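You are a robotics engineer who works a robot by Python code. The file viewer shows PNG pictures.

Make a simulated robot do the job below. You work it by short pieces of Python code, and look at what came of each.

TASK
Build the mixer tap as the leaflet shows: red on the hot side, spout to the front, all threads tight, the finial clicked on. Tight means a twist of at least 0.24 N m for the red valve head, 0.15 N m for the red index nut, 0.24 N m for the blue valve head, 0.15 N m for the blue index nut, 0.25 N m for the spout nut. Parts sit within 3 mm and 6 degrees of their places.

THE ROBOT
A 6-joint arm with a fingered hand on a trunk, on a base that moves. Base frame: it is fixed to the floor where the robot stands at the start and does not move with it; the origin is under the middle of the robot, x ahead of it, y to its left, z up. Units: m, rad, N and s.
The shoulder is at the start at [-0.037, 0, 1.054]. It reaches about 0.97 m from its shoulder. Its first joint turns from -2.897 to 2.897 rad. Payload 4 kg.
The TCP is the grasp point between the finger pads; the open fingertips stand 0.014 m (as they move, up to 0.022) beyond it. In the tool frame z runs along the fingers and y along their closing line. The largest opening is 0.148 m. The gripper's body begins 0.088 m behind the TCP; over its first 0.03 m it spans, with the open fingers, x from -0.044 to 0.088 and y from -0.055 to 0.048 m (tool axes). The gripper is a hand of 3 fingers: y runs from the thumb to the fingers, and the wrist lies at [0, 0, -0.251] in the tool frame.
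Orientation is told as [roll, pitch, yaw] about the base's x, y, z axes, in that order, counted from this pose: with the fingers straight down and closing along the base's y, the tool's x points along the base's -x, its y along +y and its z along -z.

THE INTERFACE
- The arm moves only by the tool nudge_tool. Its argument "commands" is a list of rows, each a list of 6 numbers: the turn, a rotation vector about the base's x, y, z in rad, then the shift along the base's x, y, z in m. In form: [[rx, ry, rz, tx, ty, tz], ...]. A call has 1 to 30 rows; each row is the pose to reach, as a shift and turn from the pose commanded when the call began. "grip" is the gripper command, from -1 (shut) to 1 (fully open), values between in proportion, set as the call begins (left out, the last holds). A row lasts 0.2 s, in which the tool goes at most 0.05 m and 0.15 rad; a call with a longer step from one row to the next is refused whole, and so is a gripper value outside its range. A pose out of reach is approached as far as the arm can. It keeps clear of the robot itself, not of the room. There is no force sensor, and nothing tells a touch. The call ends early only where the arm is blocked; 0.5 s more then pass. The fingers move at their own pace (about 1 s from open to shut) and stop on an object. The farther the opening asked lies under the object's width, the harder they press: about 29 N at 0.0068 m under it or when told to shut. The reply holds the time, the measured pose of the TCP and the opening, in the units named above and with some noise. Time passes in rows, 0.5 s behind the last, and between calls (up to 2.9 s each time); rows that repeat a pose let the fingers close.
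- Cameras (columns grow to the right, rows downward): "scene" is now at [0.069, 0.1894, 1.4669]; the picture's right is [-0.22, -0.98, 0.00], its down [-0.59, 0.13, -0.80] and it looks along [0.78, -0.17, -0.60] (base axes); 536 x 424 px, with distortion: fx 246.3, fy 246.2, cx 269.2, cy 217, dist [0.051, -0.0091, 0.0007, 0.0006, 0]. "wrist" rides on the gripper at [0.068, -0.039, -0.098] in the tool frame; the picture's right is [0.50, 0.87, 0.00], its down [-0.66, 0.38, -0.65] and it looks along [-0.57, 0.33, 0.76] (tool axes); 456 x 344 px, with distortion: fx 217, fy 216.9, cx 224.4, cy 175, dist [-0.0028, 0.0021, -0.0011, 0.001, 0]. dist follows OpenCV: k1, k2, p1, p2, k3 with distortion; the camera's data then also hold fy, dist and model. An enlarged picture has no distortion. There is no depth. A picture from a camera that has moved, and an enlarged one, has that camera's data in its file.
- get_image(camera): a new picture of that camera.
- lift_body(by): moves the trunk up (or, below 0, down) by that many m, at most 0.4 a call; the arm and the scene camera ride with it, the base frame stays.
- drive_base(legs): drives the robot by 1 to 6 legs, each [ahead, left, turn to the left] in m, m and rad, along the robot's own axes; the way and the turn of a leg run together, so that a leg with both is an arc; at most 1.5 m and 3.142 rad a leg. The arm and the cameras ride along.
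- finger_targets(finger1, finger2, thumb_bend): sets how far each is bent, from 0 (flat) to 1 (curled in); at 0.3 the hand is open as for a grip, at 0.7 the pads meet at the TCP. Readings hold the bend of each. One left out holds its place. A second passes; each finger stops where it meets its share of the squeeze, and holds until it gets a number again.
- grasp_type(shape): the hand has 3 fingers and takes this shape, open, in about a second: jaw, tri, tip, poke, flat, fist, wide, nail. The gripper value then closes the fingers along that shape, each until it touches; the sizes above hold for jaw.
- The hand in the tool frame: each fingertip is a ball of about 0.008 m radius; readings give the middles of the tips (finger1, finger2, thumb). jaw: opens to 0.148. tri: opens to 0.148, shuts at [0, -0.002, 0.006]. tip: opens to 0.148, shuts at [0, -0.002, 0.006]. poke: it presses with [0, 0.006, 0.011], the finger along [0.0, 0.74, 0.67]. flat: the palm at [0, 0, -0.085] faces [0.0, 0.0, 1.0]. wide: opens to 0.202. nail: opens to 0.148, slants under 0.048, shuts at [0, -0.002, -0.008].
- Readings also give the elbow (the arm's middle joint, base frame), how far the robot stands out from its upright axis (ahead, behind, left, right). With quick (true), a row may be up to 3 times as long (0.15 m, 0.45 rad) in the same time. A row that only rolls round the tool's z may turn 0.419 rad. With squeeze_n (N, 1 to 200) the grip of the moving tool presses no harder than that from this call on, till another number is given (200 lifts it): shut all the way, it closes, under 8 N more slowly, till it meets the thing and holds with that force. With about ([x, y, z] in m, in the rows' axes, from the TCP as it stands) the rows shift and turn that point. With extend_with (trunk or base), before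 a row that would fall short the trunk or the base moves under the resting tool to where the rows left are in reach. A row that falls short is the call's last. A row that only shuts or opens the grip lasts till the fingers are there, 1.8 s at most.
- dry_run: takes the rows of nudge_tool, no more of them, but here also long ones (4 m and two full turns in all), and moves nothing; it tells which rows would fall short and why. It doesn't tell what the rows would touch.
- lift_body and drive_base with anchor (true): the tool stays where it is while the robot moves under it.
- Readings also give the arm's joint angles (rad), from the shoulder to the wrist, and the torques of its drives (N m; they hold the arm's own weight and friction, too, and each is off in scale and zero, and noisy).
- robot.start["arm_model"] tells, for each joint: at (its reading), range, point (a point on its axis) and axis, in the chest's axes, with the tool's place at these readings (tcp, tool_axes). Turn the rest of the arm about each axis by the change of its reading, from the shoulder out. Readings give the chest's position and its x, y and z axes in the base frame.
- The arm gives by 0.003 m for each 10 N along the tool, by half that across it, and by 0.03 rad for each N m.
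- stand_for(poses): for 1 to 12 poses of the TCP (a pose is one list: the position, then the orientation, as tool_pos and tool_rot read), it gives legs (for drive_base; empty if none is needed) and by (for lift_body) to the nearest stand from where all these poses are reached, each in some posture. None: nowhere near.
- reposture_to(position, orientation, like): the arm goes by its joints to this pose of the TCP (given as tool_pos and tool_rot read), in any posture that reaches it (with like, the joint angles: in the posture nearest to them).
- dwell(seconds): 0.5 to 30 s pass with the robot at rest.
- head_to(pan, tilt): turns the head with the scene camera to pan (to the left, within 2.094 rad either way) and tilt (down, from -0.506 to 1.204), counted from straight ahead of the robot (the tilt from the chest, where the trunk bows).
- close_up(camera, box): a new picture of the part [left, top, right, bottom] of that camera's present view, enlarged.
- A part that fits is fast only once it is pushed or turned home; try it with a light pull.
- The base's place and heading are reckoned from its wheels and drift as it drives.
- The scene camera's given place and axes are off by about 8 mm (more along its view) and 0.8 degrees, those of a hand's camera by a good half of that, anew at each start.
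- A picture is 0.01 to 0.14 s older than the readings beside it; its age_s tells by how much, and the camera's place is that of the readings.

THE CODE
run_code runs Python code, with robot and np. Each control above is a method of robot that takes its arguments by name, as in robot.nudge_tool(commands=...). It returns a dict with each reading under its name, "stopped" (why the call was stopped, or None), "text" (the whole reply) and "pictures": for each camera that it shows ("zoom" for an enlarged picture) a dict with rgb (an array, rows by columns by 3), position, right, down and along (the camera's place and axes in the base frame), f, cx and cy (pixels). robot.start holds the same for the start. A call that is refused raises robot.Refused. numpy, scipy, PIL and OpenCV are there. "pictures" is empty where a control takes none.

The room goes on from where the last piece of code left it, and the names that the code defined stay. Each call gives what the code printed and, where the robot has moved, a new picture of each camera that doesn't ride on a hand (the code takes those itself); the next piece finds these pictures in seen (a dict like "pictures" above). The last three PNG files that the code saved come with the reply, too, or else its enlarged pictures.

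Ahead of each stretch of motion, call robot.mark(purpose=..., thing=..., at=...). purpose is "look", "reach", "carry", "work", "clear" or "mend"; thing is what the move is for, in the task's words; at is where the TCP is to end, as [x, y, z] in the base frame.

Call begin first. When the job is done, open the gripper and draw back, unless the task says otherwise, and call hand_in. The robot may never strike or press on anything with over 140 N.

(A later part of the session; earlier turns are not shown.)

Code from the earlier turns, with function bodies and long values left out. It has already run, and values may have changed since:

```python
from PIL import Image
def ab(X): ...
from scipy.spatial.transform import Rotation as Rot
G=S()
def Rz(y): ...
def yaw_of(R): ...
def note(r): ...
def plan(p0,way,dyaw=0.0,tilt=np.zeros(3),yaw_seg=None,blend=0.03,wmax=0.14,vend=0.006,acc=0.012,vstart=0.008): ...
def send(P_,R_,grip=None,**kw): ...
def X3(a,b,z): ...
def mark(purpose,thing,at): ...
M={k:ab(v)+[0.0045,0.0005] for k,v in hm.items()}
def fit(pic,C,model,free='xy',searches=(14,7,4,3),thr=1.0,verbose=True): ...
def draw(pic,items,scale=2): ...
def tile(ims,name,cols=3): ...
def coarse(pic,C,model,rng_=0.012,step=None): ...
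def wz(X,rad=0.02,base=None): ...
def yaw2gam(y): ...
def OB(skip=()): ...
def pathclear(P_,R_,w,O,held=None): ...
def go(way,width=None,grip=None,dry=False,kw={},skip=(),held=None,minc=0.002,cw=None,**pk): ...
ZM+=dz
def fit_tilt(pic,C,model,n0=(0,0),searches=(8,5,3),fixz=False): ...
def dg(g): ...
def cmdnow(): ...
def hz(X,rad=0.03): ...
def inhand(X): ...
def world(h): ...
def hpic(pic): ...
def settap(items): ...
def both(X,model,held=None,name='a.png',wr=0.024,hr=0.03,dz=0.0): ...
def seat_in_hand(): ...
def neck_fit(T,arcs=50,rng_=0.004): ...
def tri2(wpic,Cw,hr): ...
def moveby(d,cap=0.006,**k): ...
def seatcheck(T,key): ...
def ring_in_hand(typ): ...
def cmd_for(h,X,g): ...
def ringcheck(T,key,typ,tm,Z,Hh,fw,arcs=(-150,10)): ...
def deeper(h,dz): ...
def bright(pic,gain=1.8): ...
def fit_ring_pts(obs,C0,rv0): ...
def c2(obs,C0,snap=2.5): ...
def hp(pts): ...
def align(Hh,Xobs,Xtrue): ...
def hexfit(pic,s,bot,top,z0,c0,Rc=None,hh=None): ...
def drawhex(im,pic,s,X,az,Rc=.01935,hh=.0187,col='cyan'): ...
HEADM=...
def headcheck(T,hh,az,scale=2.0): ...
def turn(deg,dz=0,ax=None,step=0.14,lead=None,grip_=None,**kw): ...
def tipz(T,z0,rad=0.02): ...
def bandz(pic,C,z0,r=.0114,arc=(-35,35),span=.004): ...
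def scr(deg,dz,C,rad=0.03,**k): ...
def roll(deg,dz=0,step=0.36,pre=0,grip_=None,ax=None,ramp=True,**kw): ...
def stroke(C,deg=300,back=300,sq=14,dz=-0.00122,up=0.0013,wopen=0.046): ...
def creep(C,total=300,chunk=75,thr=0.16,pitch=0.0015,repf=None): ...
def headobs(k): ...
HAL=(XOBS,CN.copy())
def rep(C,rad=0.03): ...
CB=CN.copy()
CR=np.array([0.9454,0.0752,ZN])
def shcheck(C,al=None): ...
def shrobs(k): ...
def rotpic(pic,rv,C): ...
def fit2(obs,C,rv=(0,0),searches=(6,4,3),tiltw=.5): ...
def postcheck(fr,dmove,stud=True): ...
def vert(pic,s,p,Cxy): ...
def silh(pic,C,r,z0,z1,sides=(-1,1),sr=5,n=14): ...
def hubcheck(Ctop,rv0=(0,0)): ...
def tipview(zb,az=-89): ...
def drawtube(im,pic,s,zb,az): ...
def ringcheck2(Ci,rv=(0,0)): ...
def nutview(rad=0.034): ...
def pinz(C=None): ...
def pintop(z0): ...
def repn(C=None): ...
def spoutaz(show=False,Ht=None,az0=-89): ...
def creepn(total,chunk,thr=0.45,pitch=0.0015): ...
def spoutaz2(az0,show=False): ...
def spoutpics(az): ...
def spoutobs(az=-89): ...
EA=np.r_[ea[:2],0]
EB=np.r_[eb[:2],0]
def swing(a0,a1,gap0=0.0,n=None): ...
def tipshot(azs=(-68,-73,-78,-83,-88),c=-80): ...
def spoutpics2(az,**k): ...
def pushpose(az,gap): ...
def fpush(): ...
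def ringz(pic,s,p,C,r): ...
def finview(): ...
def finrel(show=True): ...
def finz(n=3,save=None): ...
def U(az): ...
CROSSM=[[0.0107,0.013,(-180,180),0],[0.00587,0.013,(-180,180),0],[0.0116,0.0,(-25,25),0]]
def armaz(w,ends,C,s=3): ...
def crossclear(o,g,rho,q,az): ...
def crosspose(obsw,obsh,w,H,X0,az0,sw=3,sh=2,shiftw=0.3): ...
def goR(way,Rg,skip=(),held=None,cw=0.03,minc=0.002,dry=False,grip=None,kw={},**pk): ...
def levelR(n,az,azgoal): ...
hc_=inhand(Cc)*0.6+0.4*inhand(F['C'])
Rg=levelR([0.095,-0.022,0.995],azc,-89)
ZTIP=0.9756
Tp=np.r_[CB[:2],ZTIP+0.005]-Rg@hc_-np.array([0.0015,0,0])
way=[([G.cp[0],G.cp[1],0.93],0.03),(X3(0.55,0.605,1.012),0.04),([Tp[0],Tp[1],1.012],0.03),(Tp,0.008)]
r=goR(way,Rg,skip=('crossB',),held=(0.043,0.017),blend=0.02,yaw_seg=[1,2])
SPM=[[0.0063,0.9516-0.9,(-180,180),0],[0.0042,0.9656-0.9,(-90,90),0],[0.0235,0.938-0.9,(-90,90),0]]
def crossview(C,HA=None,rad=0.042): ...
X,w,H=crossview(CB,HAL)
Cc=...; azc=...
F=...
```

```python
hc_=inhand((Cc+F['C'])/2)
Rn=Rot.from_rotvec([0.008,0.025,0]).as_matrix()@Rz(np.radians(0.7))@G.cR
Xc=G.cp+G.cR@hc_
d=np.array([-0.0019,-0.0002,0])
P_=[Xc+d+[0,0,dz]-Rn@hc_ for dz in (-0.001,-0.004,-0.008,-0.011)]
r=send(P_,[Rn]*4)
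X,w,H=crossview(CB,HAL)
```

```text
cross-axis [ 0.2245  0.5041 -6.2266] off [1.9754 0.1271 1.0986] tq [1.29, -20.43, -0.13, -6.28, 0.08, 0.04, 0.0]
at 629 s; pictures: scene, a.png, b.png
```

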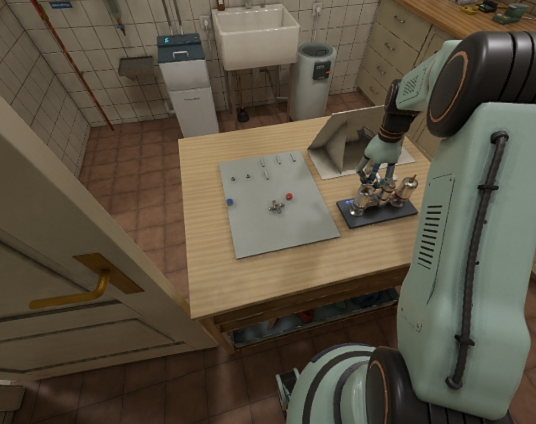

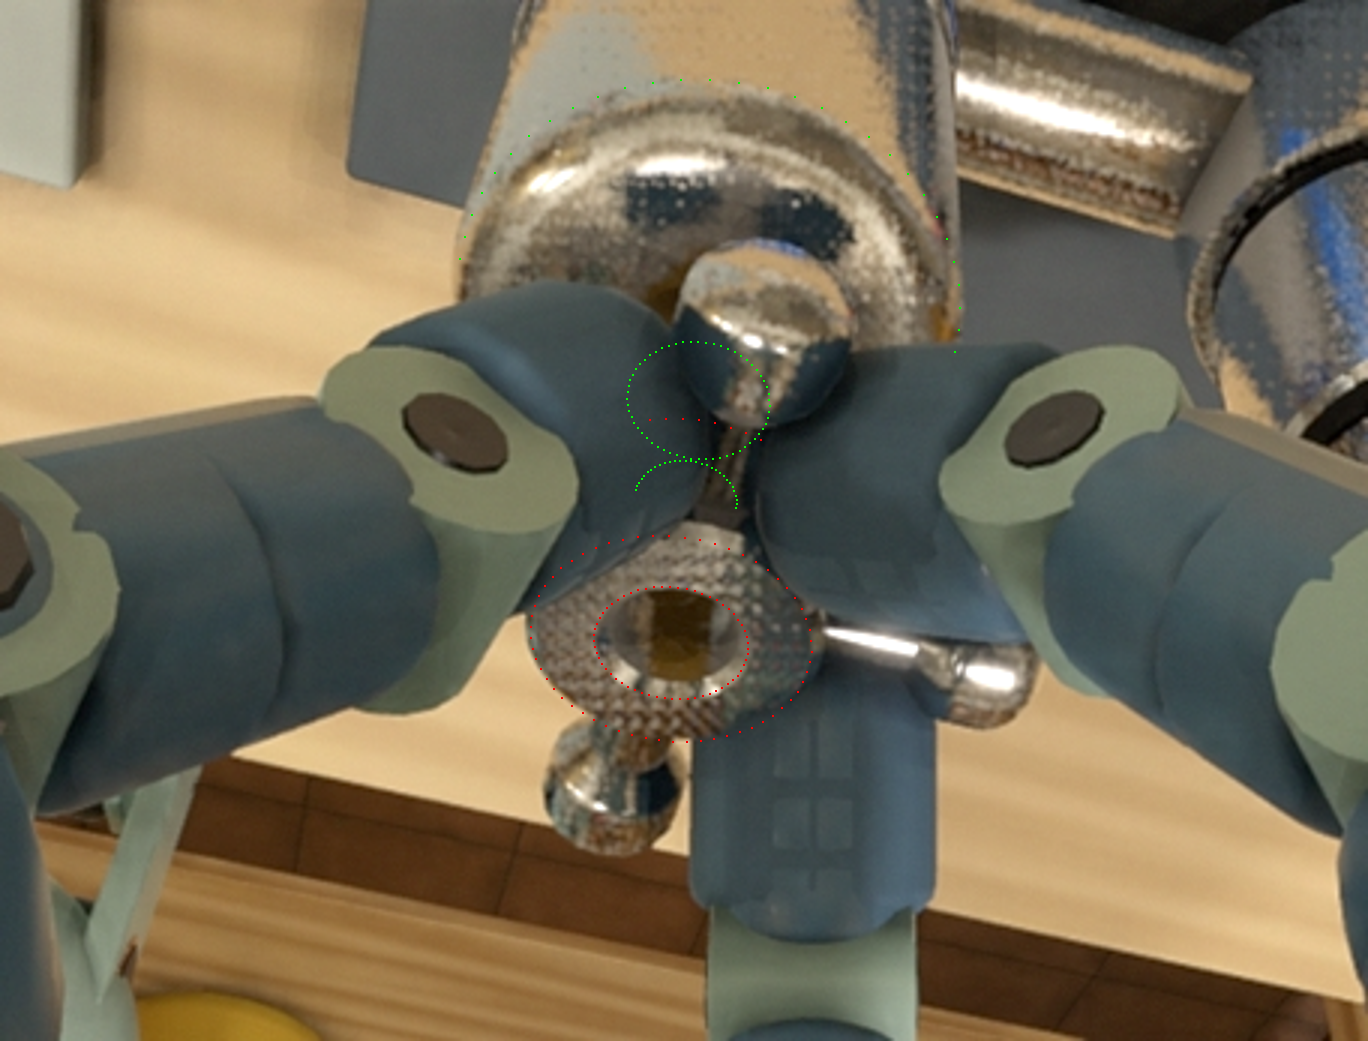

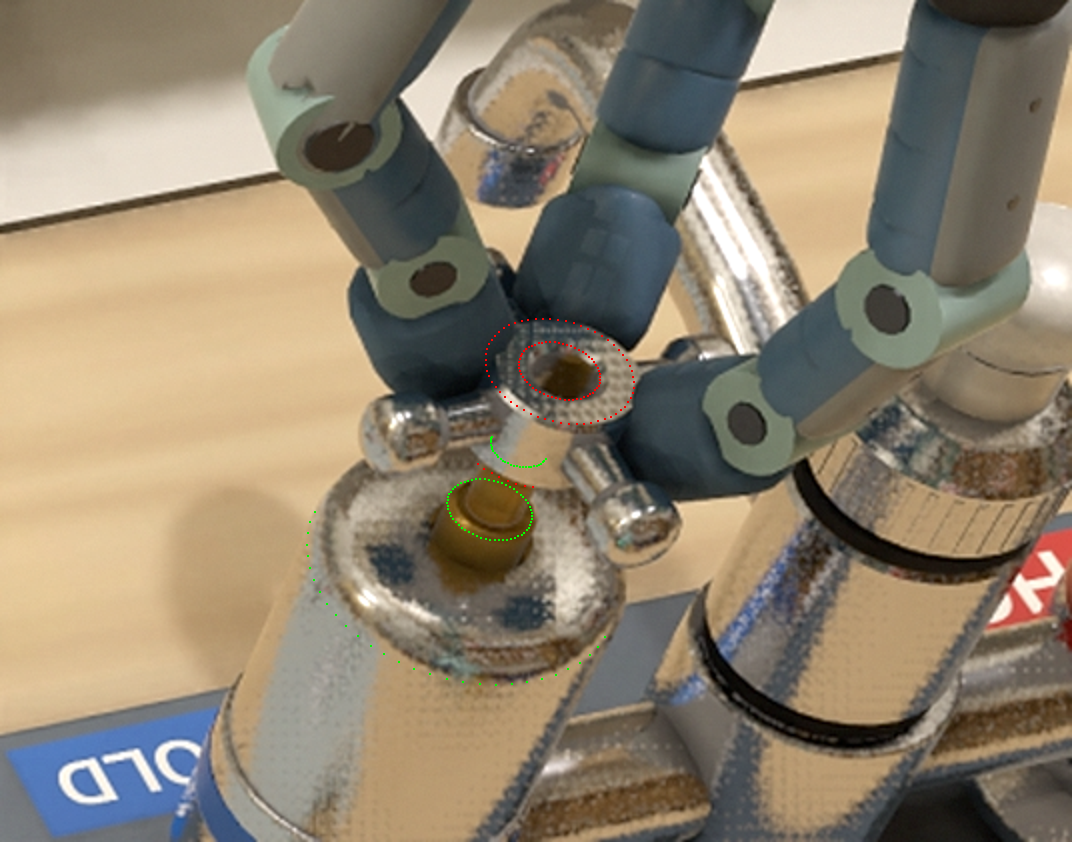

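```python
def rep2(C):
    X=world(hc_); r=G.last; print('cross-axis',((X-np.r_[C[:2],0.9516])*1e3).round(1),'off',((cmdnow()[0]-G.cp)*1e3).round(1),'tq',r['joint torques'],r['fingertips']); return (cmdnow()[0]-G.cp)[2]
r=send([G.cp+np.array([-0.0002,-0.0004,dz]) for dz in (-0.003,-0.006,-0.009)],[G.cR]*3); e=rep2(CB)
if e<0.0025:
    r=send([G.cp+np.array([0,0,dz]) for dz in (-0.004,-0.0075,-0.0095)],[G.cR]*3); e=rep2(CB)
X,w,H=crossview(CB,HAL)
```

```text
cross-axis [-0.6 -0.4  9.2] off [ 1.3 -0.4  1.5] tq [1.02, -20.66, 0.15, -6.62, -0.02, -0.06, 0.02] [[0.005, 0.0024, 0.0046], [-0.0174, 0.011, 0.0064], [-0.0007, -0.0174, 0.0052]]
cross-axis [-0.9 -0.   1.8] off [ 1.1 -0.   3.6] tq [0.8, -17.5, 0.25, -5.19, -0.01, -0.08, 0.0] [[0.005, 0.0024, 0.0046], [-0.0174, 0.011, 0.0064], [0.0, -0.0153, 0.0052]]
cross-axis [ -0.8557  -0.0368 -22.2292] off [ 1.1085 -0.0113  3.6069] tq [0.8, -17.5, 0.25, -5.19, -0.01, -0.08, 0.0]
at 631 s; pictures: scene, a.png, b.png
```

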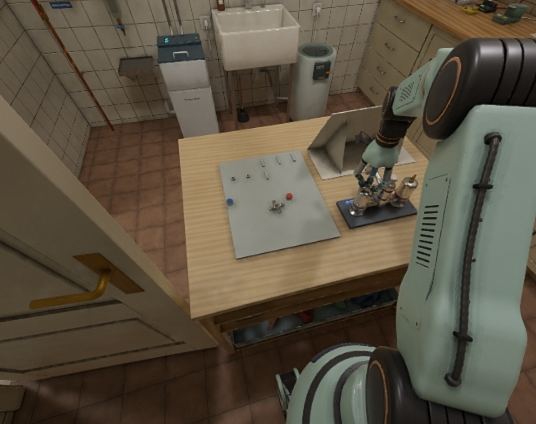

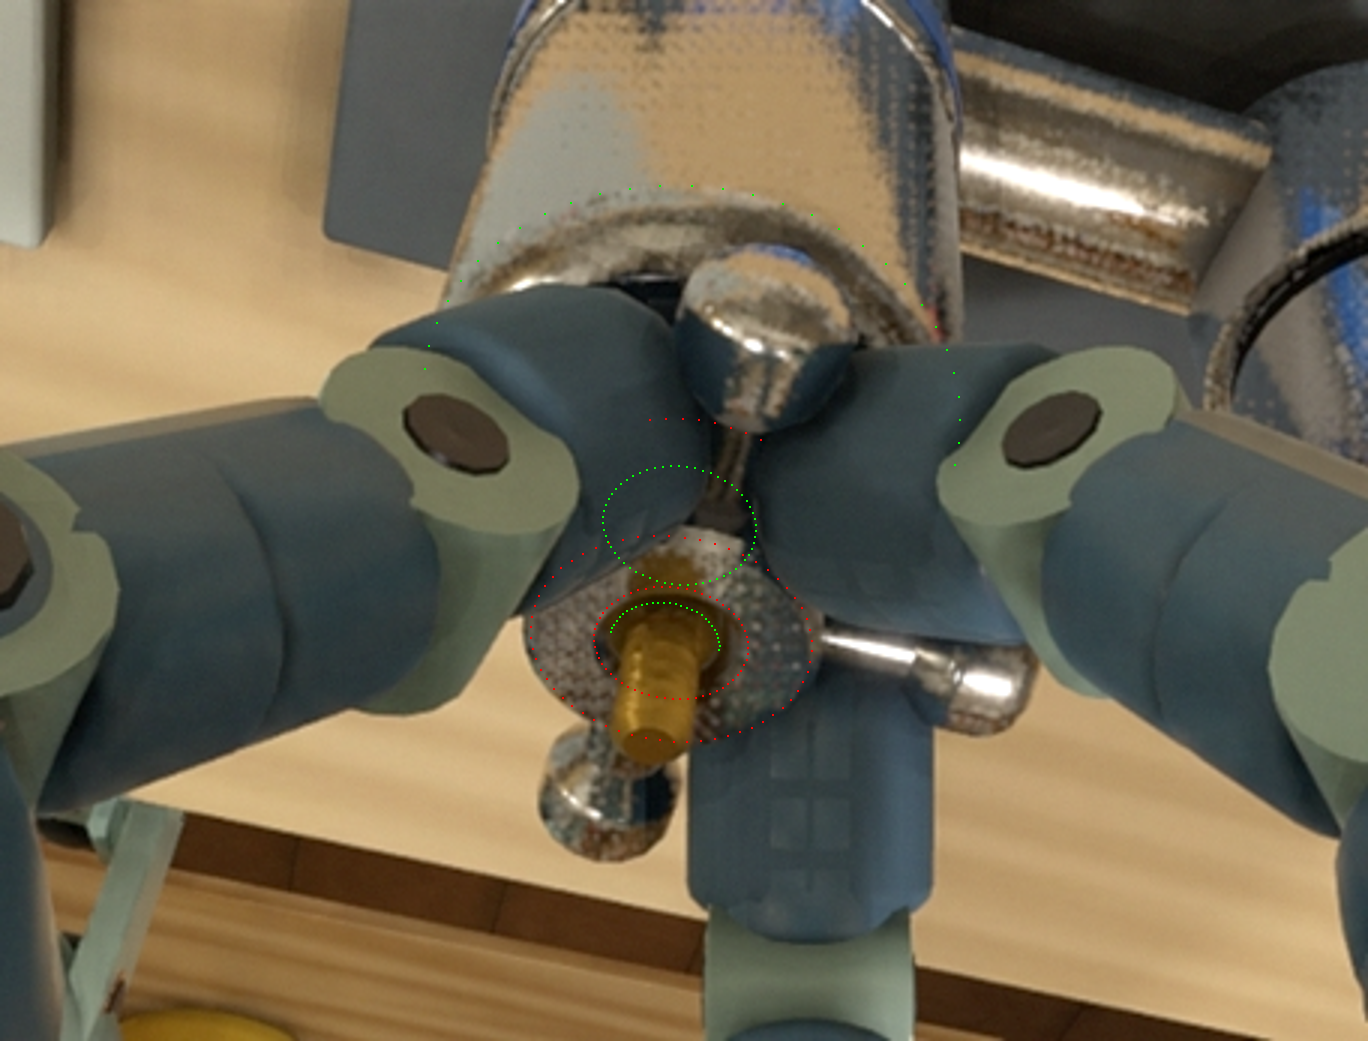

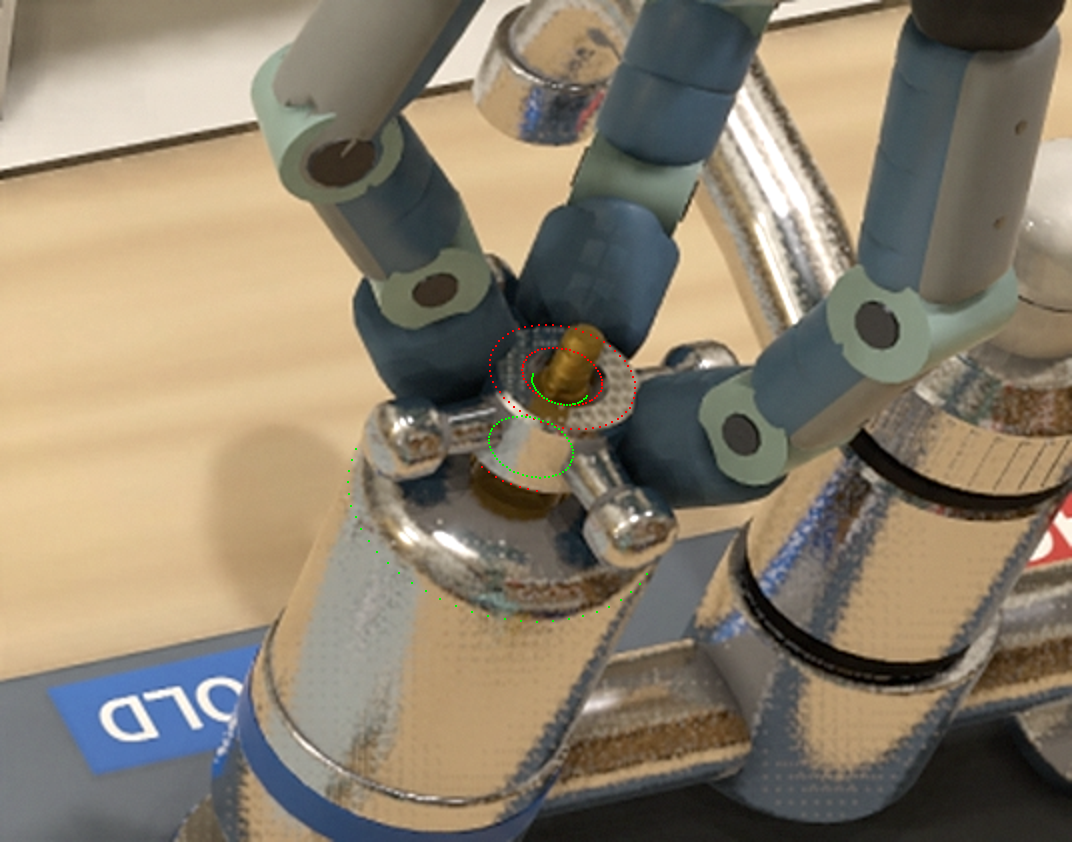

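```python
mark('clear','cross handle',[G.cp[0],G.cp[1],1.005])
r=robot.finger_targets(finger1=0.66,finger2=0.605,thumb_bend=0.605); note(r); print(r['bend'],r['fingertips'],r['joint torques'])
X=np.r_[CB[:2],0.9525]; w=wz(X+[0,0,.005],0.042); H=align(hpic(hz(X+[0,0,.005],0.02)),*HAL); S=np.r_[CB[:2],0.9]
draw(bright(w,1.5),[(X,CROSSM),(S,SPM)],3).save('a.png'); draw(bright(H,1.4),[(X,CROSSM),(S,SPM)],2).save('b.png')
```

```text
[0.66, 0.6, 0.59] [[0.0145, 0.0066, 0.0055], [-0.0227, 0.0141, 0.0059], [-0.0002, -0.0258, 0.0049]] [1.02, -20.1, 0.32, -6.53, 0.04, 0.09, -0.02]
at 632 s; pictures: scene, a.png, b.png
```

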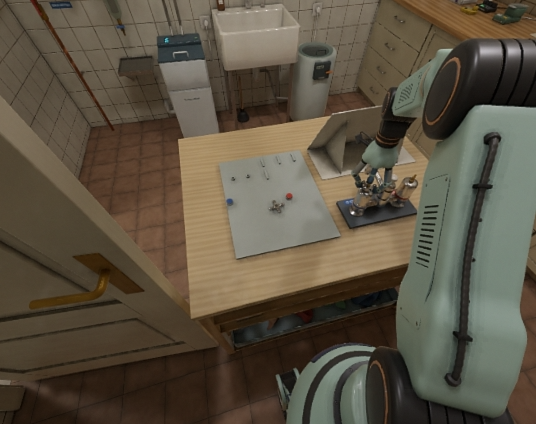

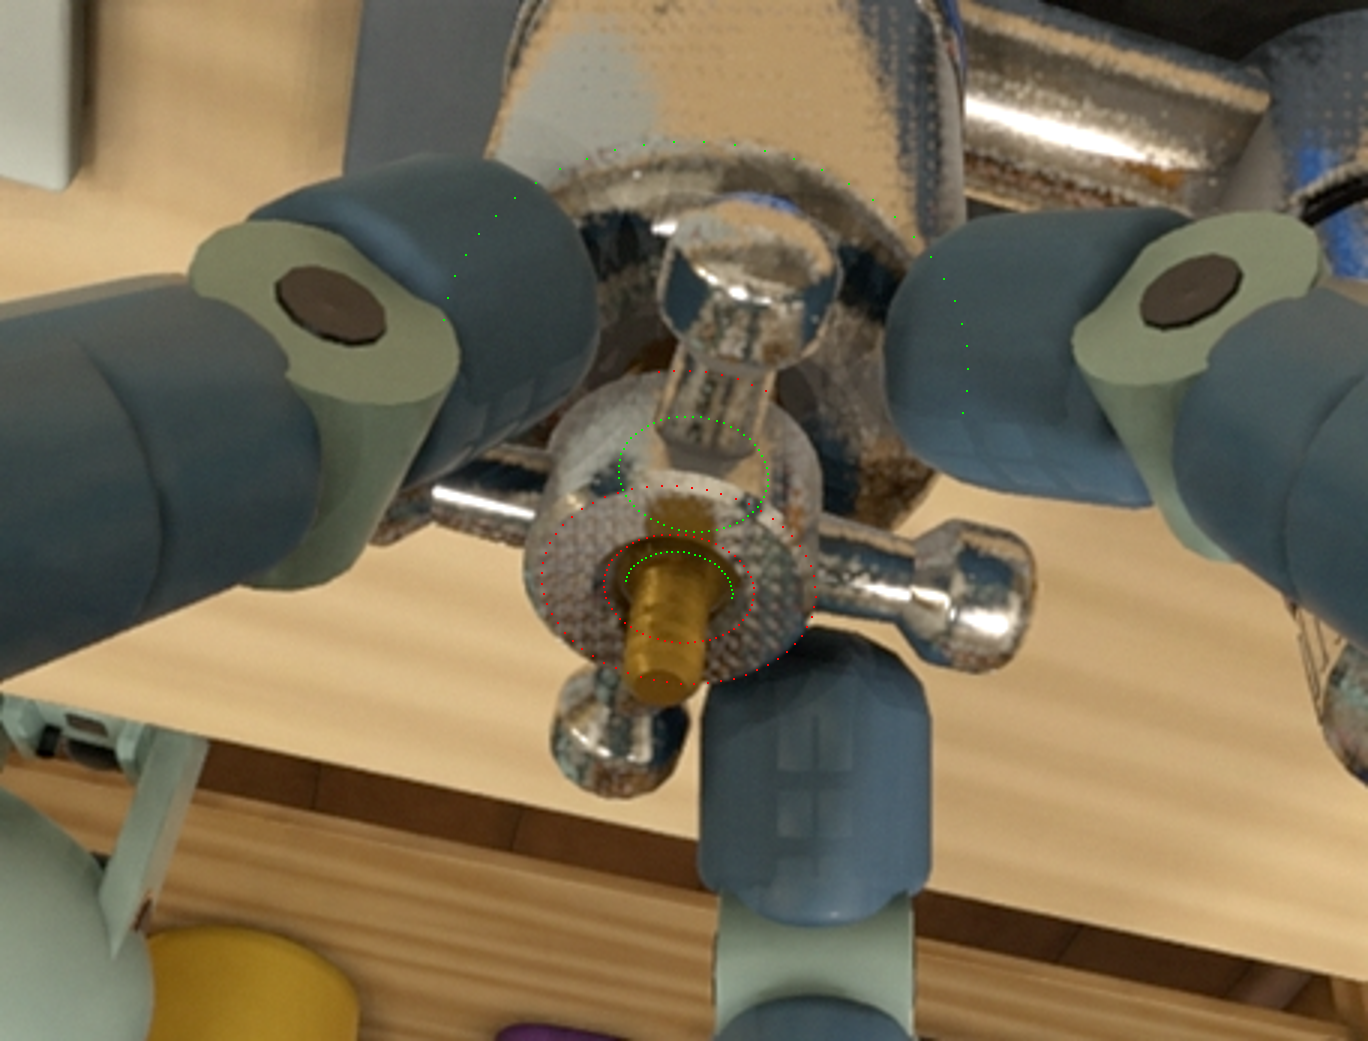

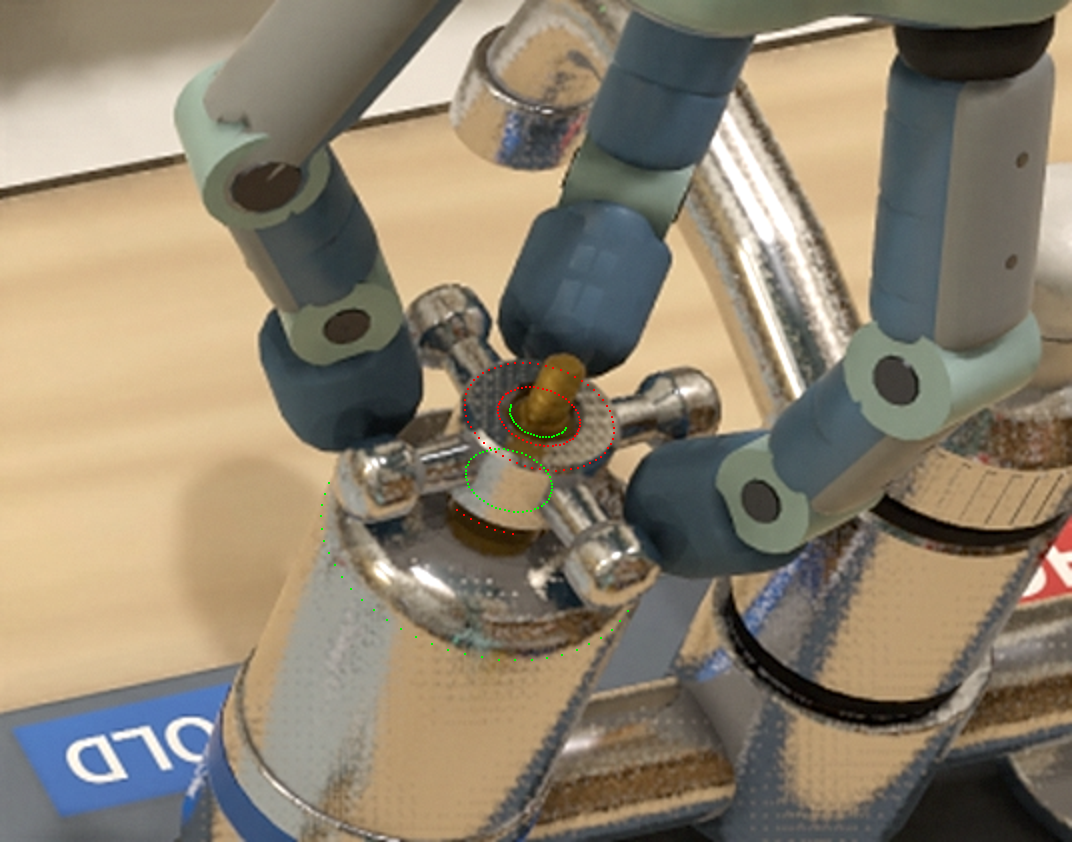

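```python
Cc,nc,azc=crosspose({0:(750,285),2:(620,728),3:(968,595)},{0:(449,319),1:(378,482),2:(610,566),3:(680,400)},w,H,X,-89,shiftw=1)
ZC=0.9527
qA=np.array([0.7035,0.526]); gA=-75; oA=qA+0.0118*U(gA-60)
T=X3(*oA,ZM+0.045)
mark('reach','cross handle',X3(*oA,ZM+0.0147))
r=go([([G.cp[0],G.cp[1],1.003],0.012),(X3(0.58,0.56,1.0),0.045),(X3(*oA,0.93),0.04),(T,0.025)],dyaw=dg(gA),yaw_seg=[1,2],cw=0.037,blend=0.012,skip=('tapblue',))
G.extra+=[('cross_cold',*ab(CB),0.031,0.9658)]
Ca=X3(*qA,ZM); w=wz(Ca+[0,0,.008],0.04)
c=coarse(w,Ca,CROSSM[:2],rng_=0.006); f=fit(w,c,CROSSM[:2],'xy',searches=(5,3,3),verbose=False); print(ab(f['C']),f['n'],f['rms'])
draw(bright(w,1.3),[(f['C'],CROSSM)],3).save('a.png')
```

```text
C [ 1.0246 -0.0636  0.9531] normal [ 0.05  -0.018  0.999] tilt 3.0 (sd 0.6 0.6) az -87.6 shift [ 3.  -0.5] res [ 1.   1.7  1.1 -1.9  0.6  2.4 -1.4  1.3 -0.5 -0.7  0.7 -0.9 -1.8  0.8  3.  -0.5  0.6]
rows 14 clear 15.0 mm ('crossA', 13) 
[0.7044 0.5237] [74, 97] 0.5882640916782601
at 635 s; pictures: scene, a.png
```

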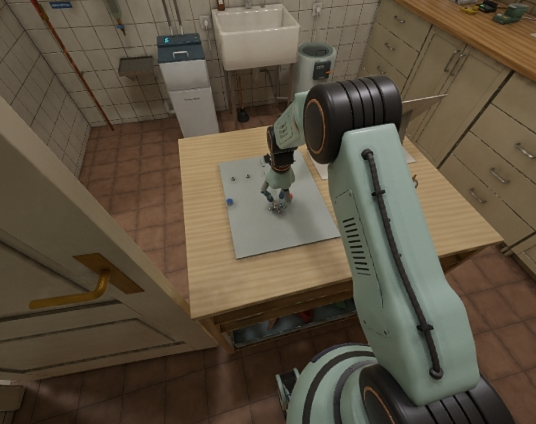

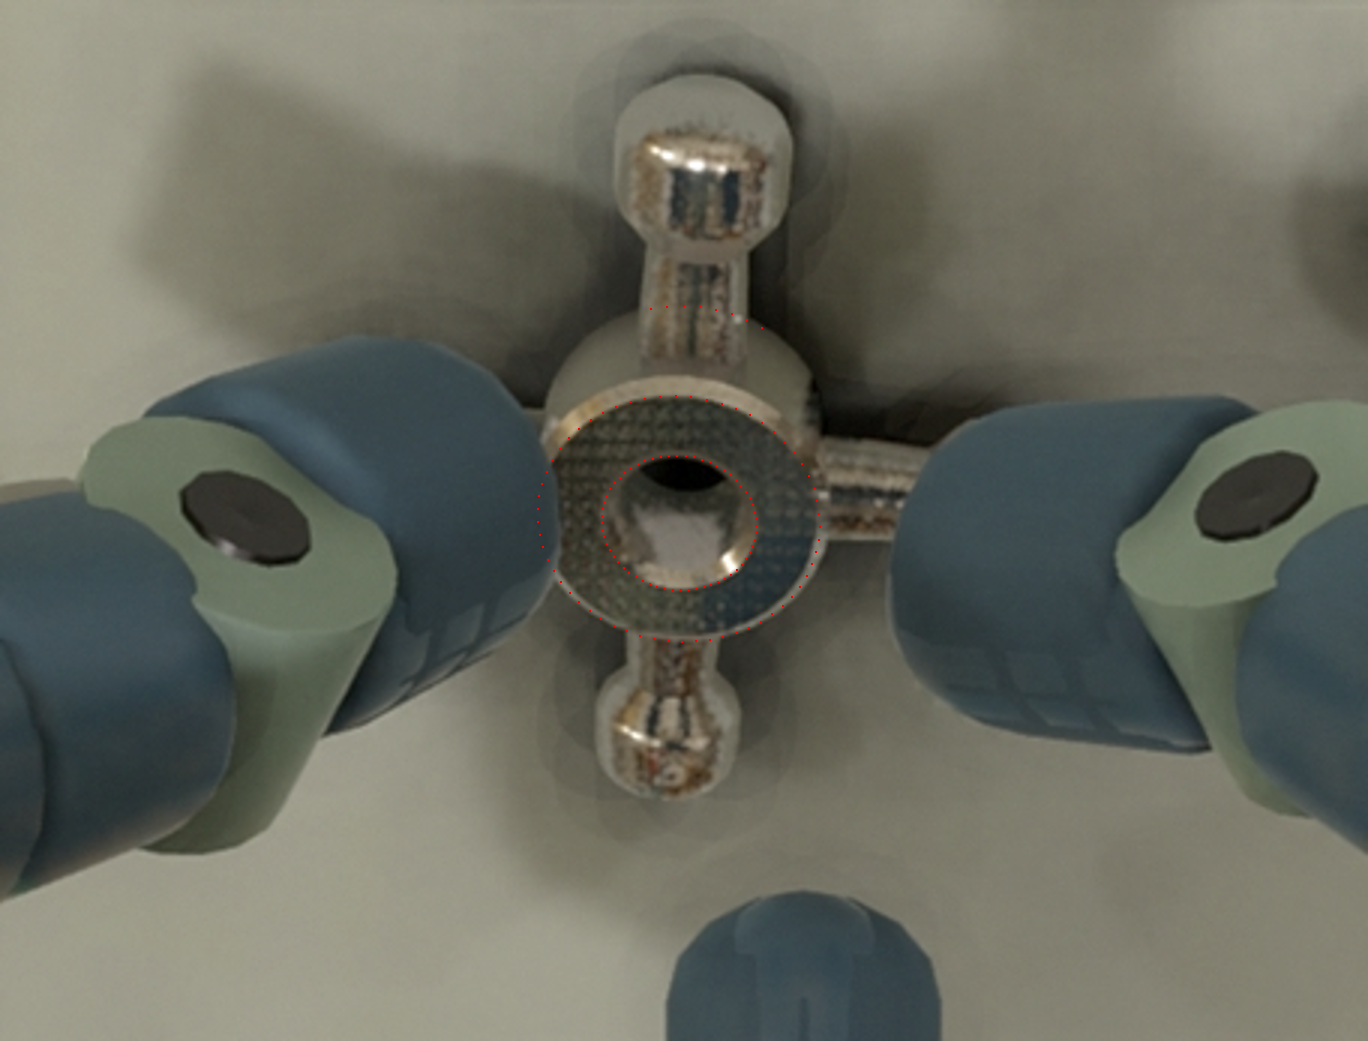

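```python
Ca=f['C']; qA=ab(Ca); M['crossA']=qA
m=armaz(w,[(704,165),(668,728)],Ca); azA=m-90; gA=azA+15; oA=qA+0.0118*U(gA-60)
print(gA,crossclear(oA,gA,0.0265,qA,azA))
off=cmdnow()[0]-G.cp; print(off)
Tg=X3(*oA,ZM+0.0143)-0.6*off*np.array([1,1,0])
r=go([(Tg+[0,0,.016],0.008),(Tg,0.006)],dyaw=dg(gA),cw=0.016,skip=('crossA',),yaw_seg=[0],blend=0.003)
e=(cmdnow()[0]-X3(*oA,ZM+0.0147))*1e3; print('actual-target',e, r['joint torques'],r['fingertips'])
w=wz(Ca+[0,0,.008],0.04); f=fit(w,Ca,CROSSM[:2],'xy',searches=(8,5,3),verbose=False); h0=inhand(f['C']); print('inhand before',h0*1e3)
if np.linalg.norm(h0[:2]-[-0.0102,-0.0059])<0.002 and h0[2]<0.0168:
    r=robot.finger_targets(finger1=0.712,finger2=0.655,thumb_bend=0.65); note(r); print(r['bend'],r['fingertips'],r['width'],r['joint torques'])
w=wz(Ca+[0,0,.008],0.04); H=hpic(hz(Ca+[0,0,.008],0.025))
f=fit(w,Ca,CROSSM[:2],'xy',searches=(20,12,6,3),verbose=False); print(ab(f['C']),f['n'],f['rms'],'inhand',inhand(f['C'])*1e3)
tile([draw(bright(w,1.3),[(f['C'],CROSSM)],1.9),draw(bright(H,1.2),[(f['C'],CROSSM)],1.55)],'a.png',2)
```

```text
[-80.2 100. ] mean mod 90: 9.9 [np.float64(25.3), np.float64(24.1)]
-65.11550537905646 [np.float64(13.4), np.float64(2.6), np.float64(2.6)]
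[0.0015 0.0002 0.0007]
rows 6 clear 4.5 mm ('rednut', 5) 
actual-target [0.8198 0.9364 0.8797] [0.54, -21.73, 0.13, -5.21, 0.04, -0.06, -0.03] [[0.0145, 0.0066, 0.0055], [-0.0227, 0.0141, 0.0059], [-0.0002, -0.0258, 0.0049]]
inhand before [-9.2501 -6.2611 15.6029]
[0.72, 0.63, 0.64] [[0.0041, 0.0027, 0.0033], [-0.018, 0.0113, 0.0067], [0.0003, -0.0158, 0.0051]] 0.0041 [0.3, -20.17, 0.36, -5.69, 0.11, -0.16, -0.08]
[0.7015 0.5258] [52, 86] 0.6176022217803427 inhand [-10.7132  -3.4167  16.1683]
at 638 s; pictures: scene, a.png
```

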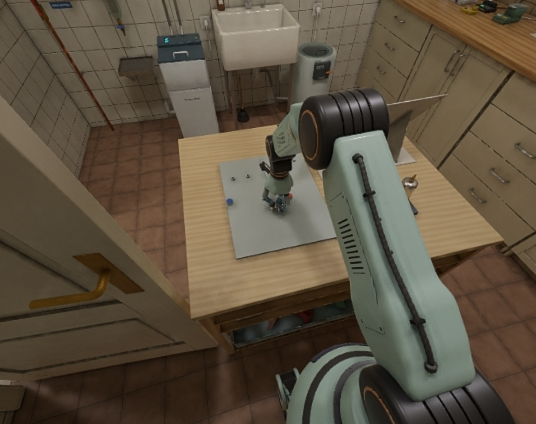

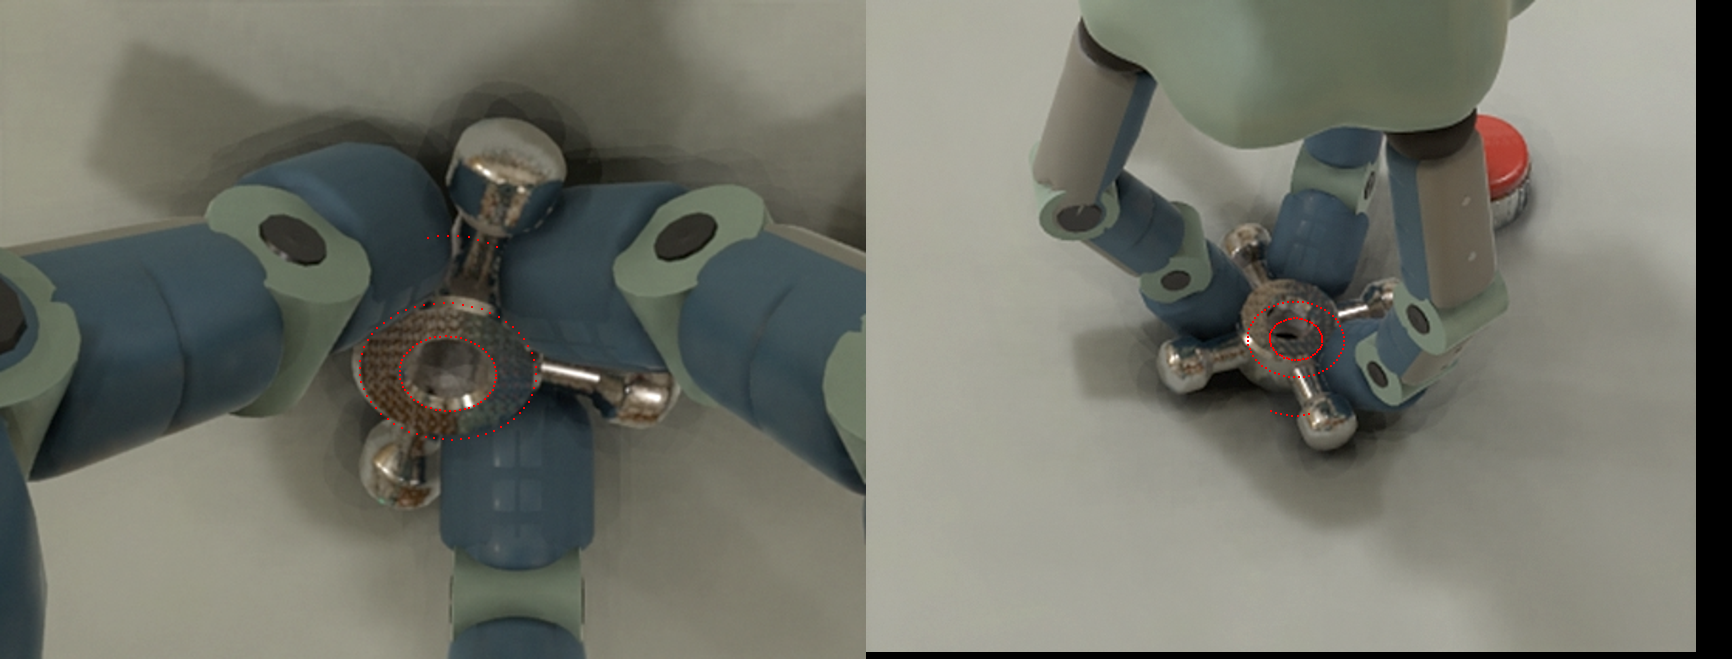

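```python
hc_=inhand(f['C'])
mark('carry','cross handle',cmd_for(hc_,np.r_[CR[:2],ZC],-74))
r=go([(G.cp+[0,0,.028],0.01)],skip=('crossA',),cw=0.016)
X=world(hc_); w=wz(X+[0,0,.008],0.034); H=hpic(hz(X+[0,0,.008],0.012)); print(r['fingertips'])
F=fit_tilt(w,X,CROSSM[:2]); print(inhand(F['C'])*1e3)
Image.fromarray(bright(w,1.7)['rgb']).resize((w['rgb'].shape[1]*3,w['rgb'].shape[0]*3),Image.BICUBIC).save('a.png')
Image.fromarray(bright(H,1.5)['rgb']).resize((H['rgb'].shape[1]*2,H['rgb'].shape[0]*2),Image.BICUBIC).save('b.png')
```

```text
rows 3 clear 5.8 mm ('rednut', 0) 
[[0.0052, 0.0031, 0.0052], [-0.0139, 0.0095, 0.0057], [0.0, -0.0194, 0.0047]]
C [ 1.0817 -0.3416  0.8606] normal [-0.0532  0.0373  0.9979] tilt deg 3.7 inl 138 216 rms 0.66
[-9.6236 -4.4621 12.9667]
at 639 s; pictures: scene, a.png, b.png
```

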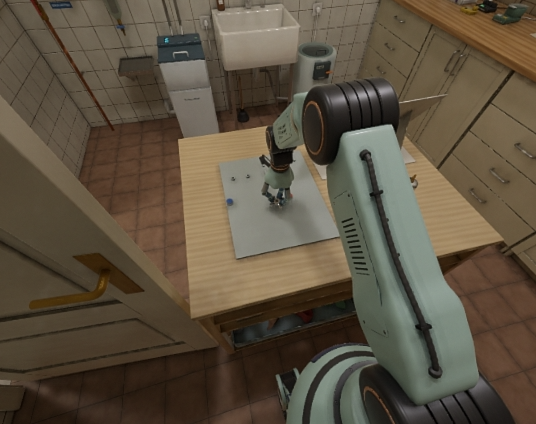

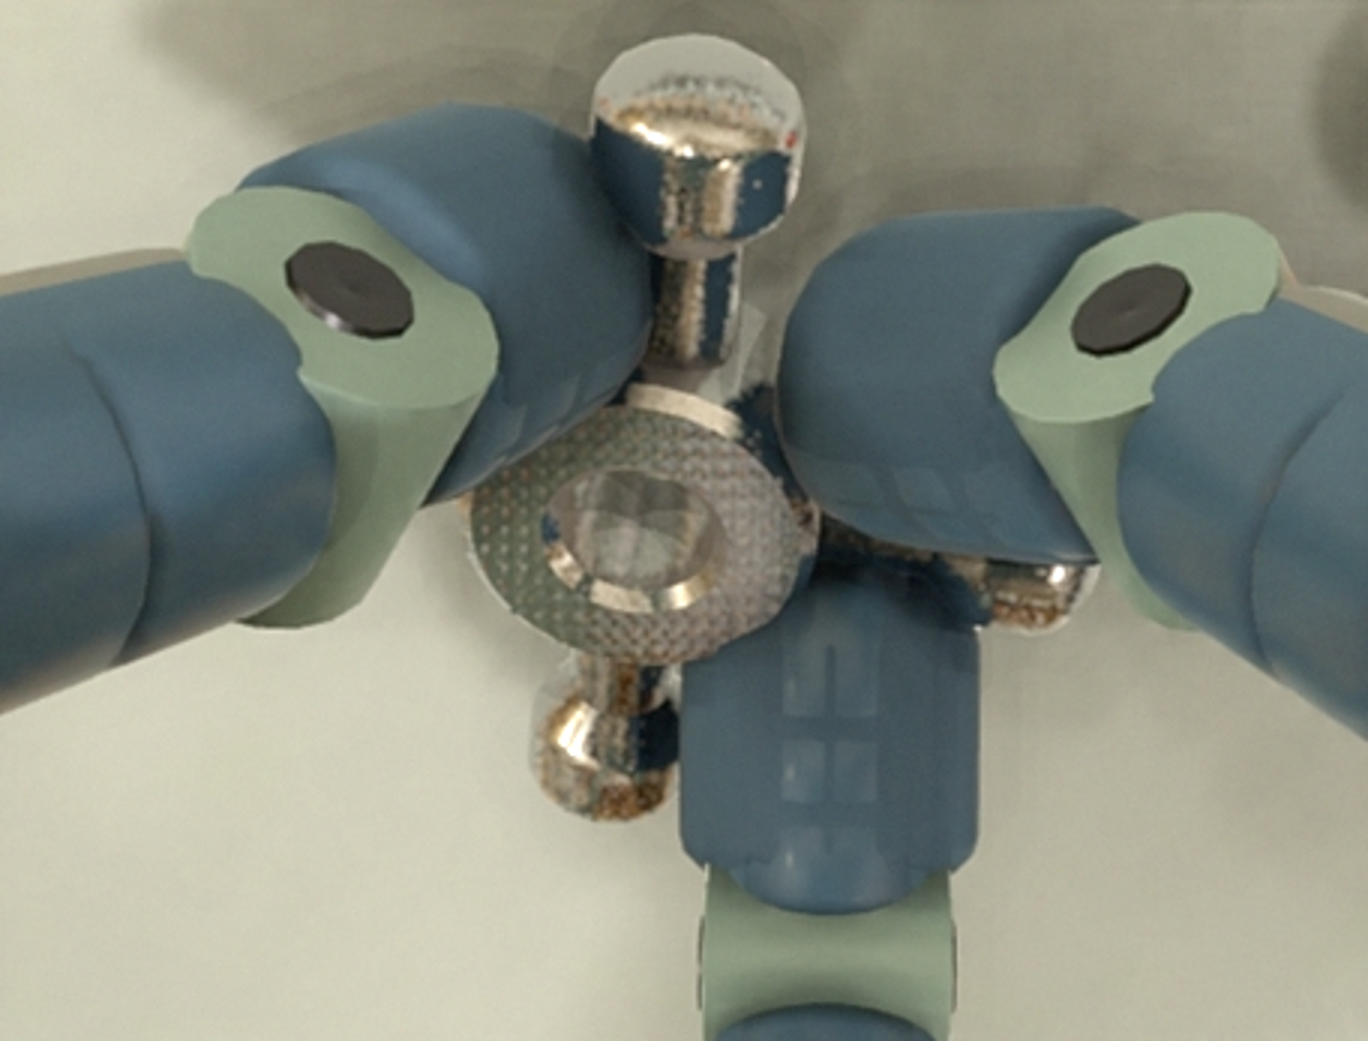

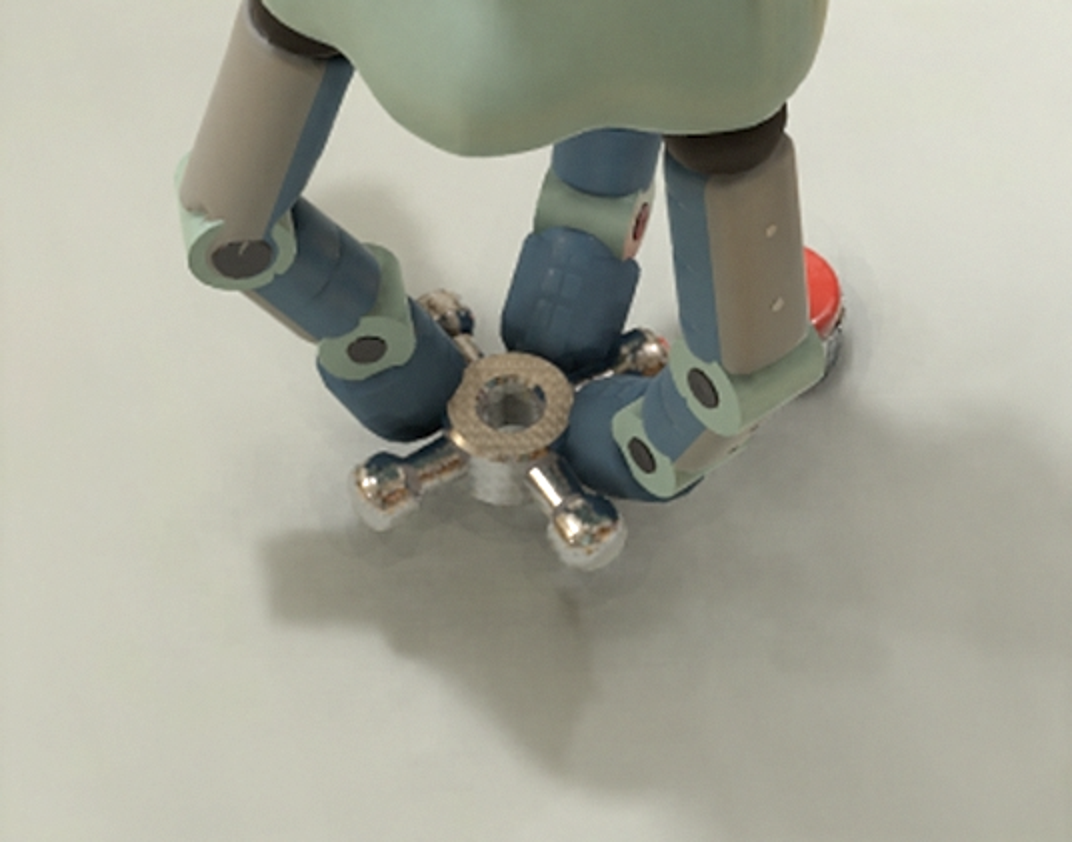

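```python
Cc,nc,azc=crosspose({0:(698,145),2:(607,743),'h':(633,541)},{0:(444,316),1:(386,490),2:(586,530),3:(643,354),'h':(511,404)},w,H,X,-78,shiftw=0.05)
print('inhand',inhand(Cc)*1e3)
hc_=inhand(Cc)
Rg=levelR(nc*0.75+np.array([0,0,.25]),azc,-89)
Tp=np.r_[CR[:2],ZTIP+0.0055]-Rg@hc_-np.array([0.002,0,0])
way=[([G.cp[0],G.cp[1],0.93],0.03),(X3(0.56,0.57,1.022),0.045),(X3(0.36,0.60,1.022),0.045),([Tp[0],Tp[1],1.02],0.025),(Tp,0.008)]
print(Tp, yaw2gam(yaw_of(Rg)))
goR(way,Rg,skip=('crossA',),held=(0.043,0.017),dry=True,blend=0.02,yaw_seg=[1,2],cw=0.03)
```

```text
C [ 1.0812 -0.3437  0.859 ] normal [ 0.129 -0.078  0.989] tilt 8.7 (sd 0.8 0.8) az -75.7 shift [-0.8 -9.2] res [ 1.7  1.3  0.1 -1.7 -1.3 -0.1 -0.8  1.8  0.  -0.   1.2 -1.  -0.6  0.8  0.2 -1.5 -0.  -0.5  1.5]
inhand [-8.3443 -6.2078 14.6572]
[0.9329 0.0809 0.9945] 281.7560964561599
rows 18 clear 8.0 mm ('tapred', 17)
at 639 s; pictures: scene
```

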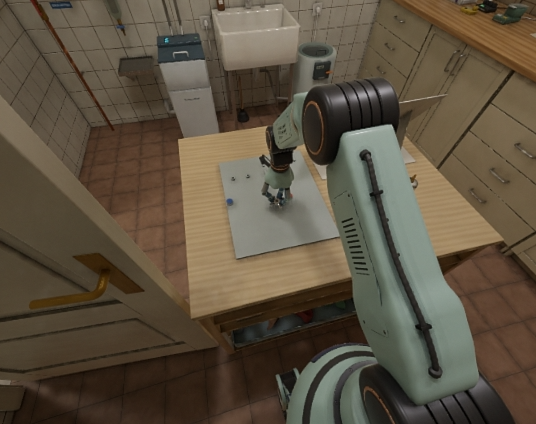

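```python
mark('carry','cross handle',np.r_[CR[:2],ZC]-Rg@hc_)
r=goR(way,Rg,skip=('crossA',),held=(0.043,0.017),blend=0.02,yaw_seg=[1,2],cw=0.03); M.pop('crossA',None)
print(r['fingertips'])
X,w,H=crossview(CR,None)
```

```text
rows 18 clear 8.0 mm ('tapred', 17) 
[[0.0056, 0.0027, 0.004], [-0.0131, 0.0112, 0.0066], [0.0001, -0.0175, 0.0065]]
cross-axis [-1.1643 -0.2116  6.3595] off [ 0.7814 -0.2779  0.8449] tq [1.12, -23.56, 0.29, -6.89, 0.1, 0.05, 0.04]
at 643 s; pictures: scene, a.png, b.png
```

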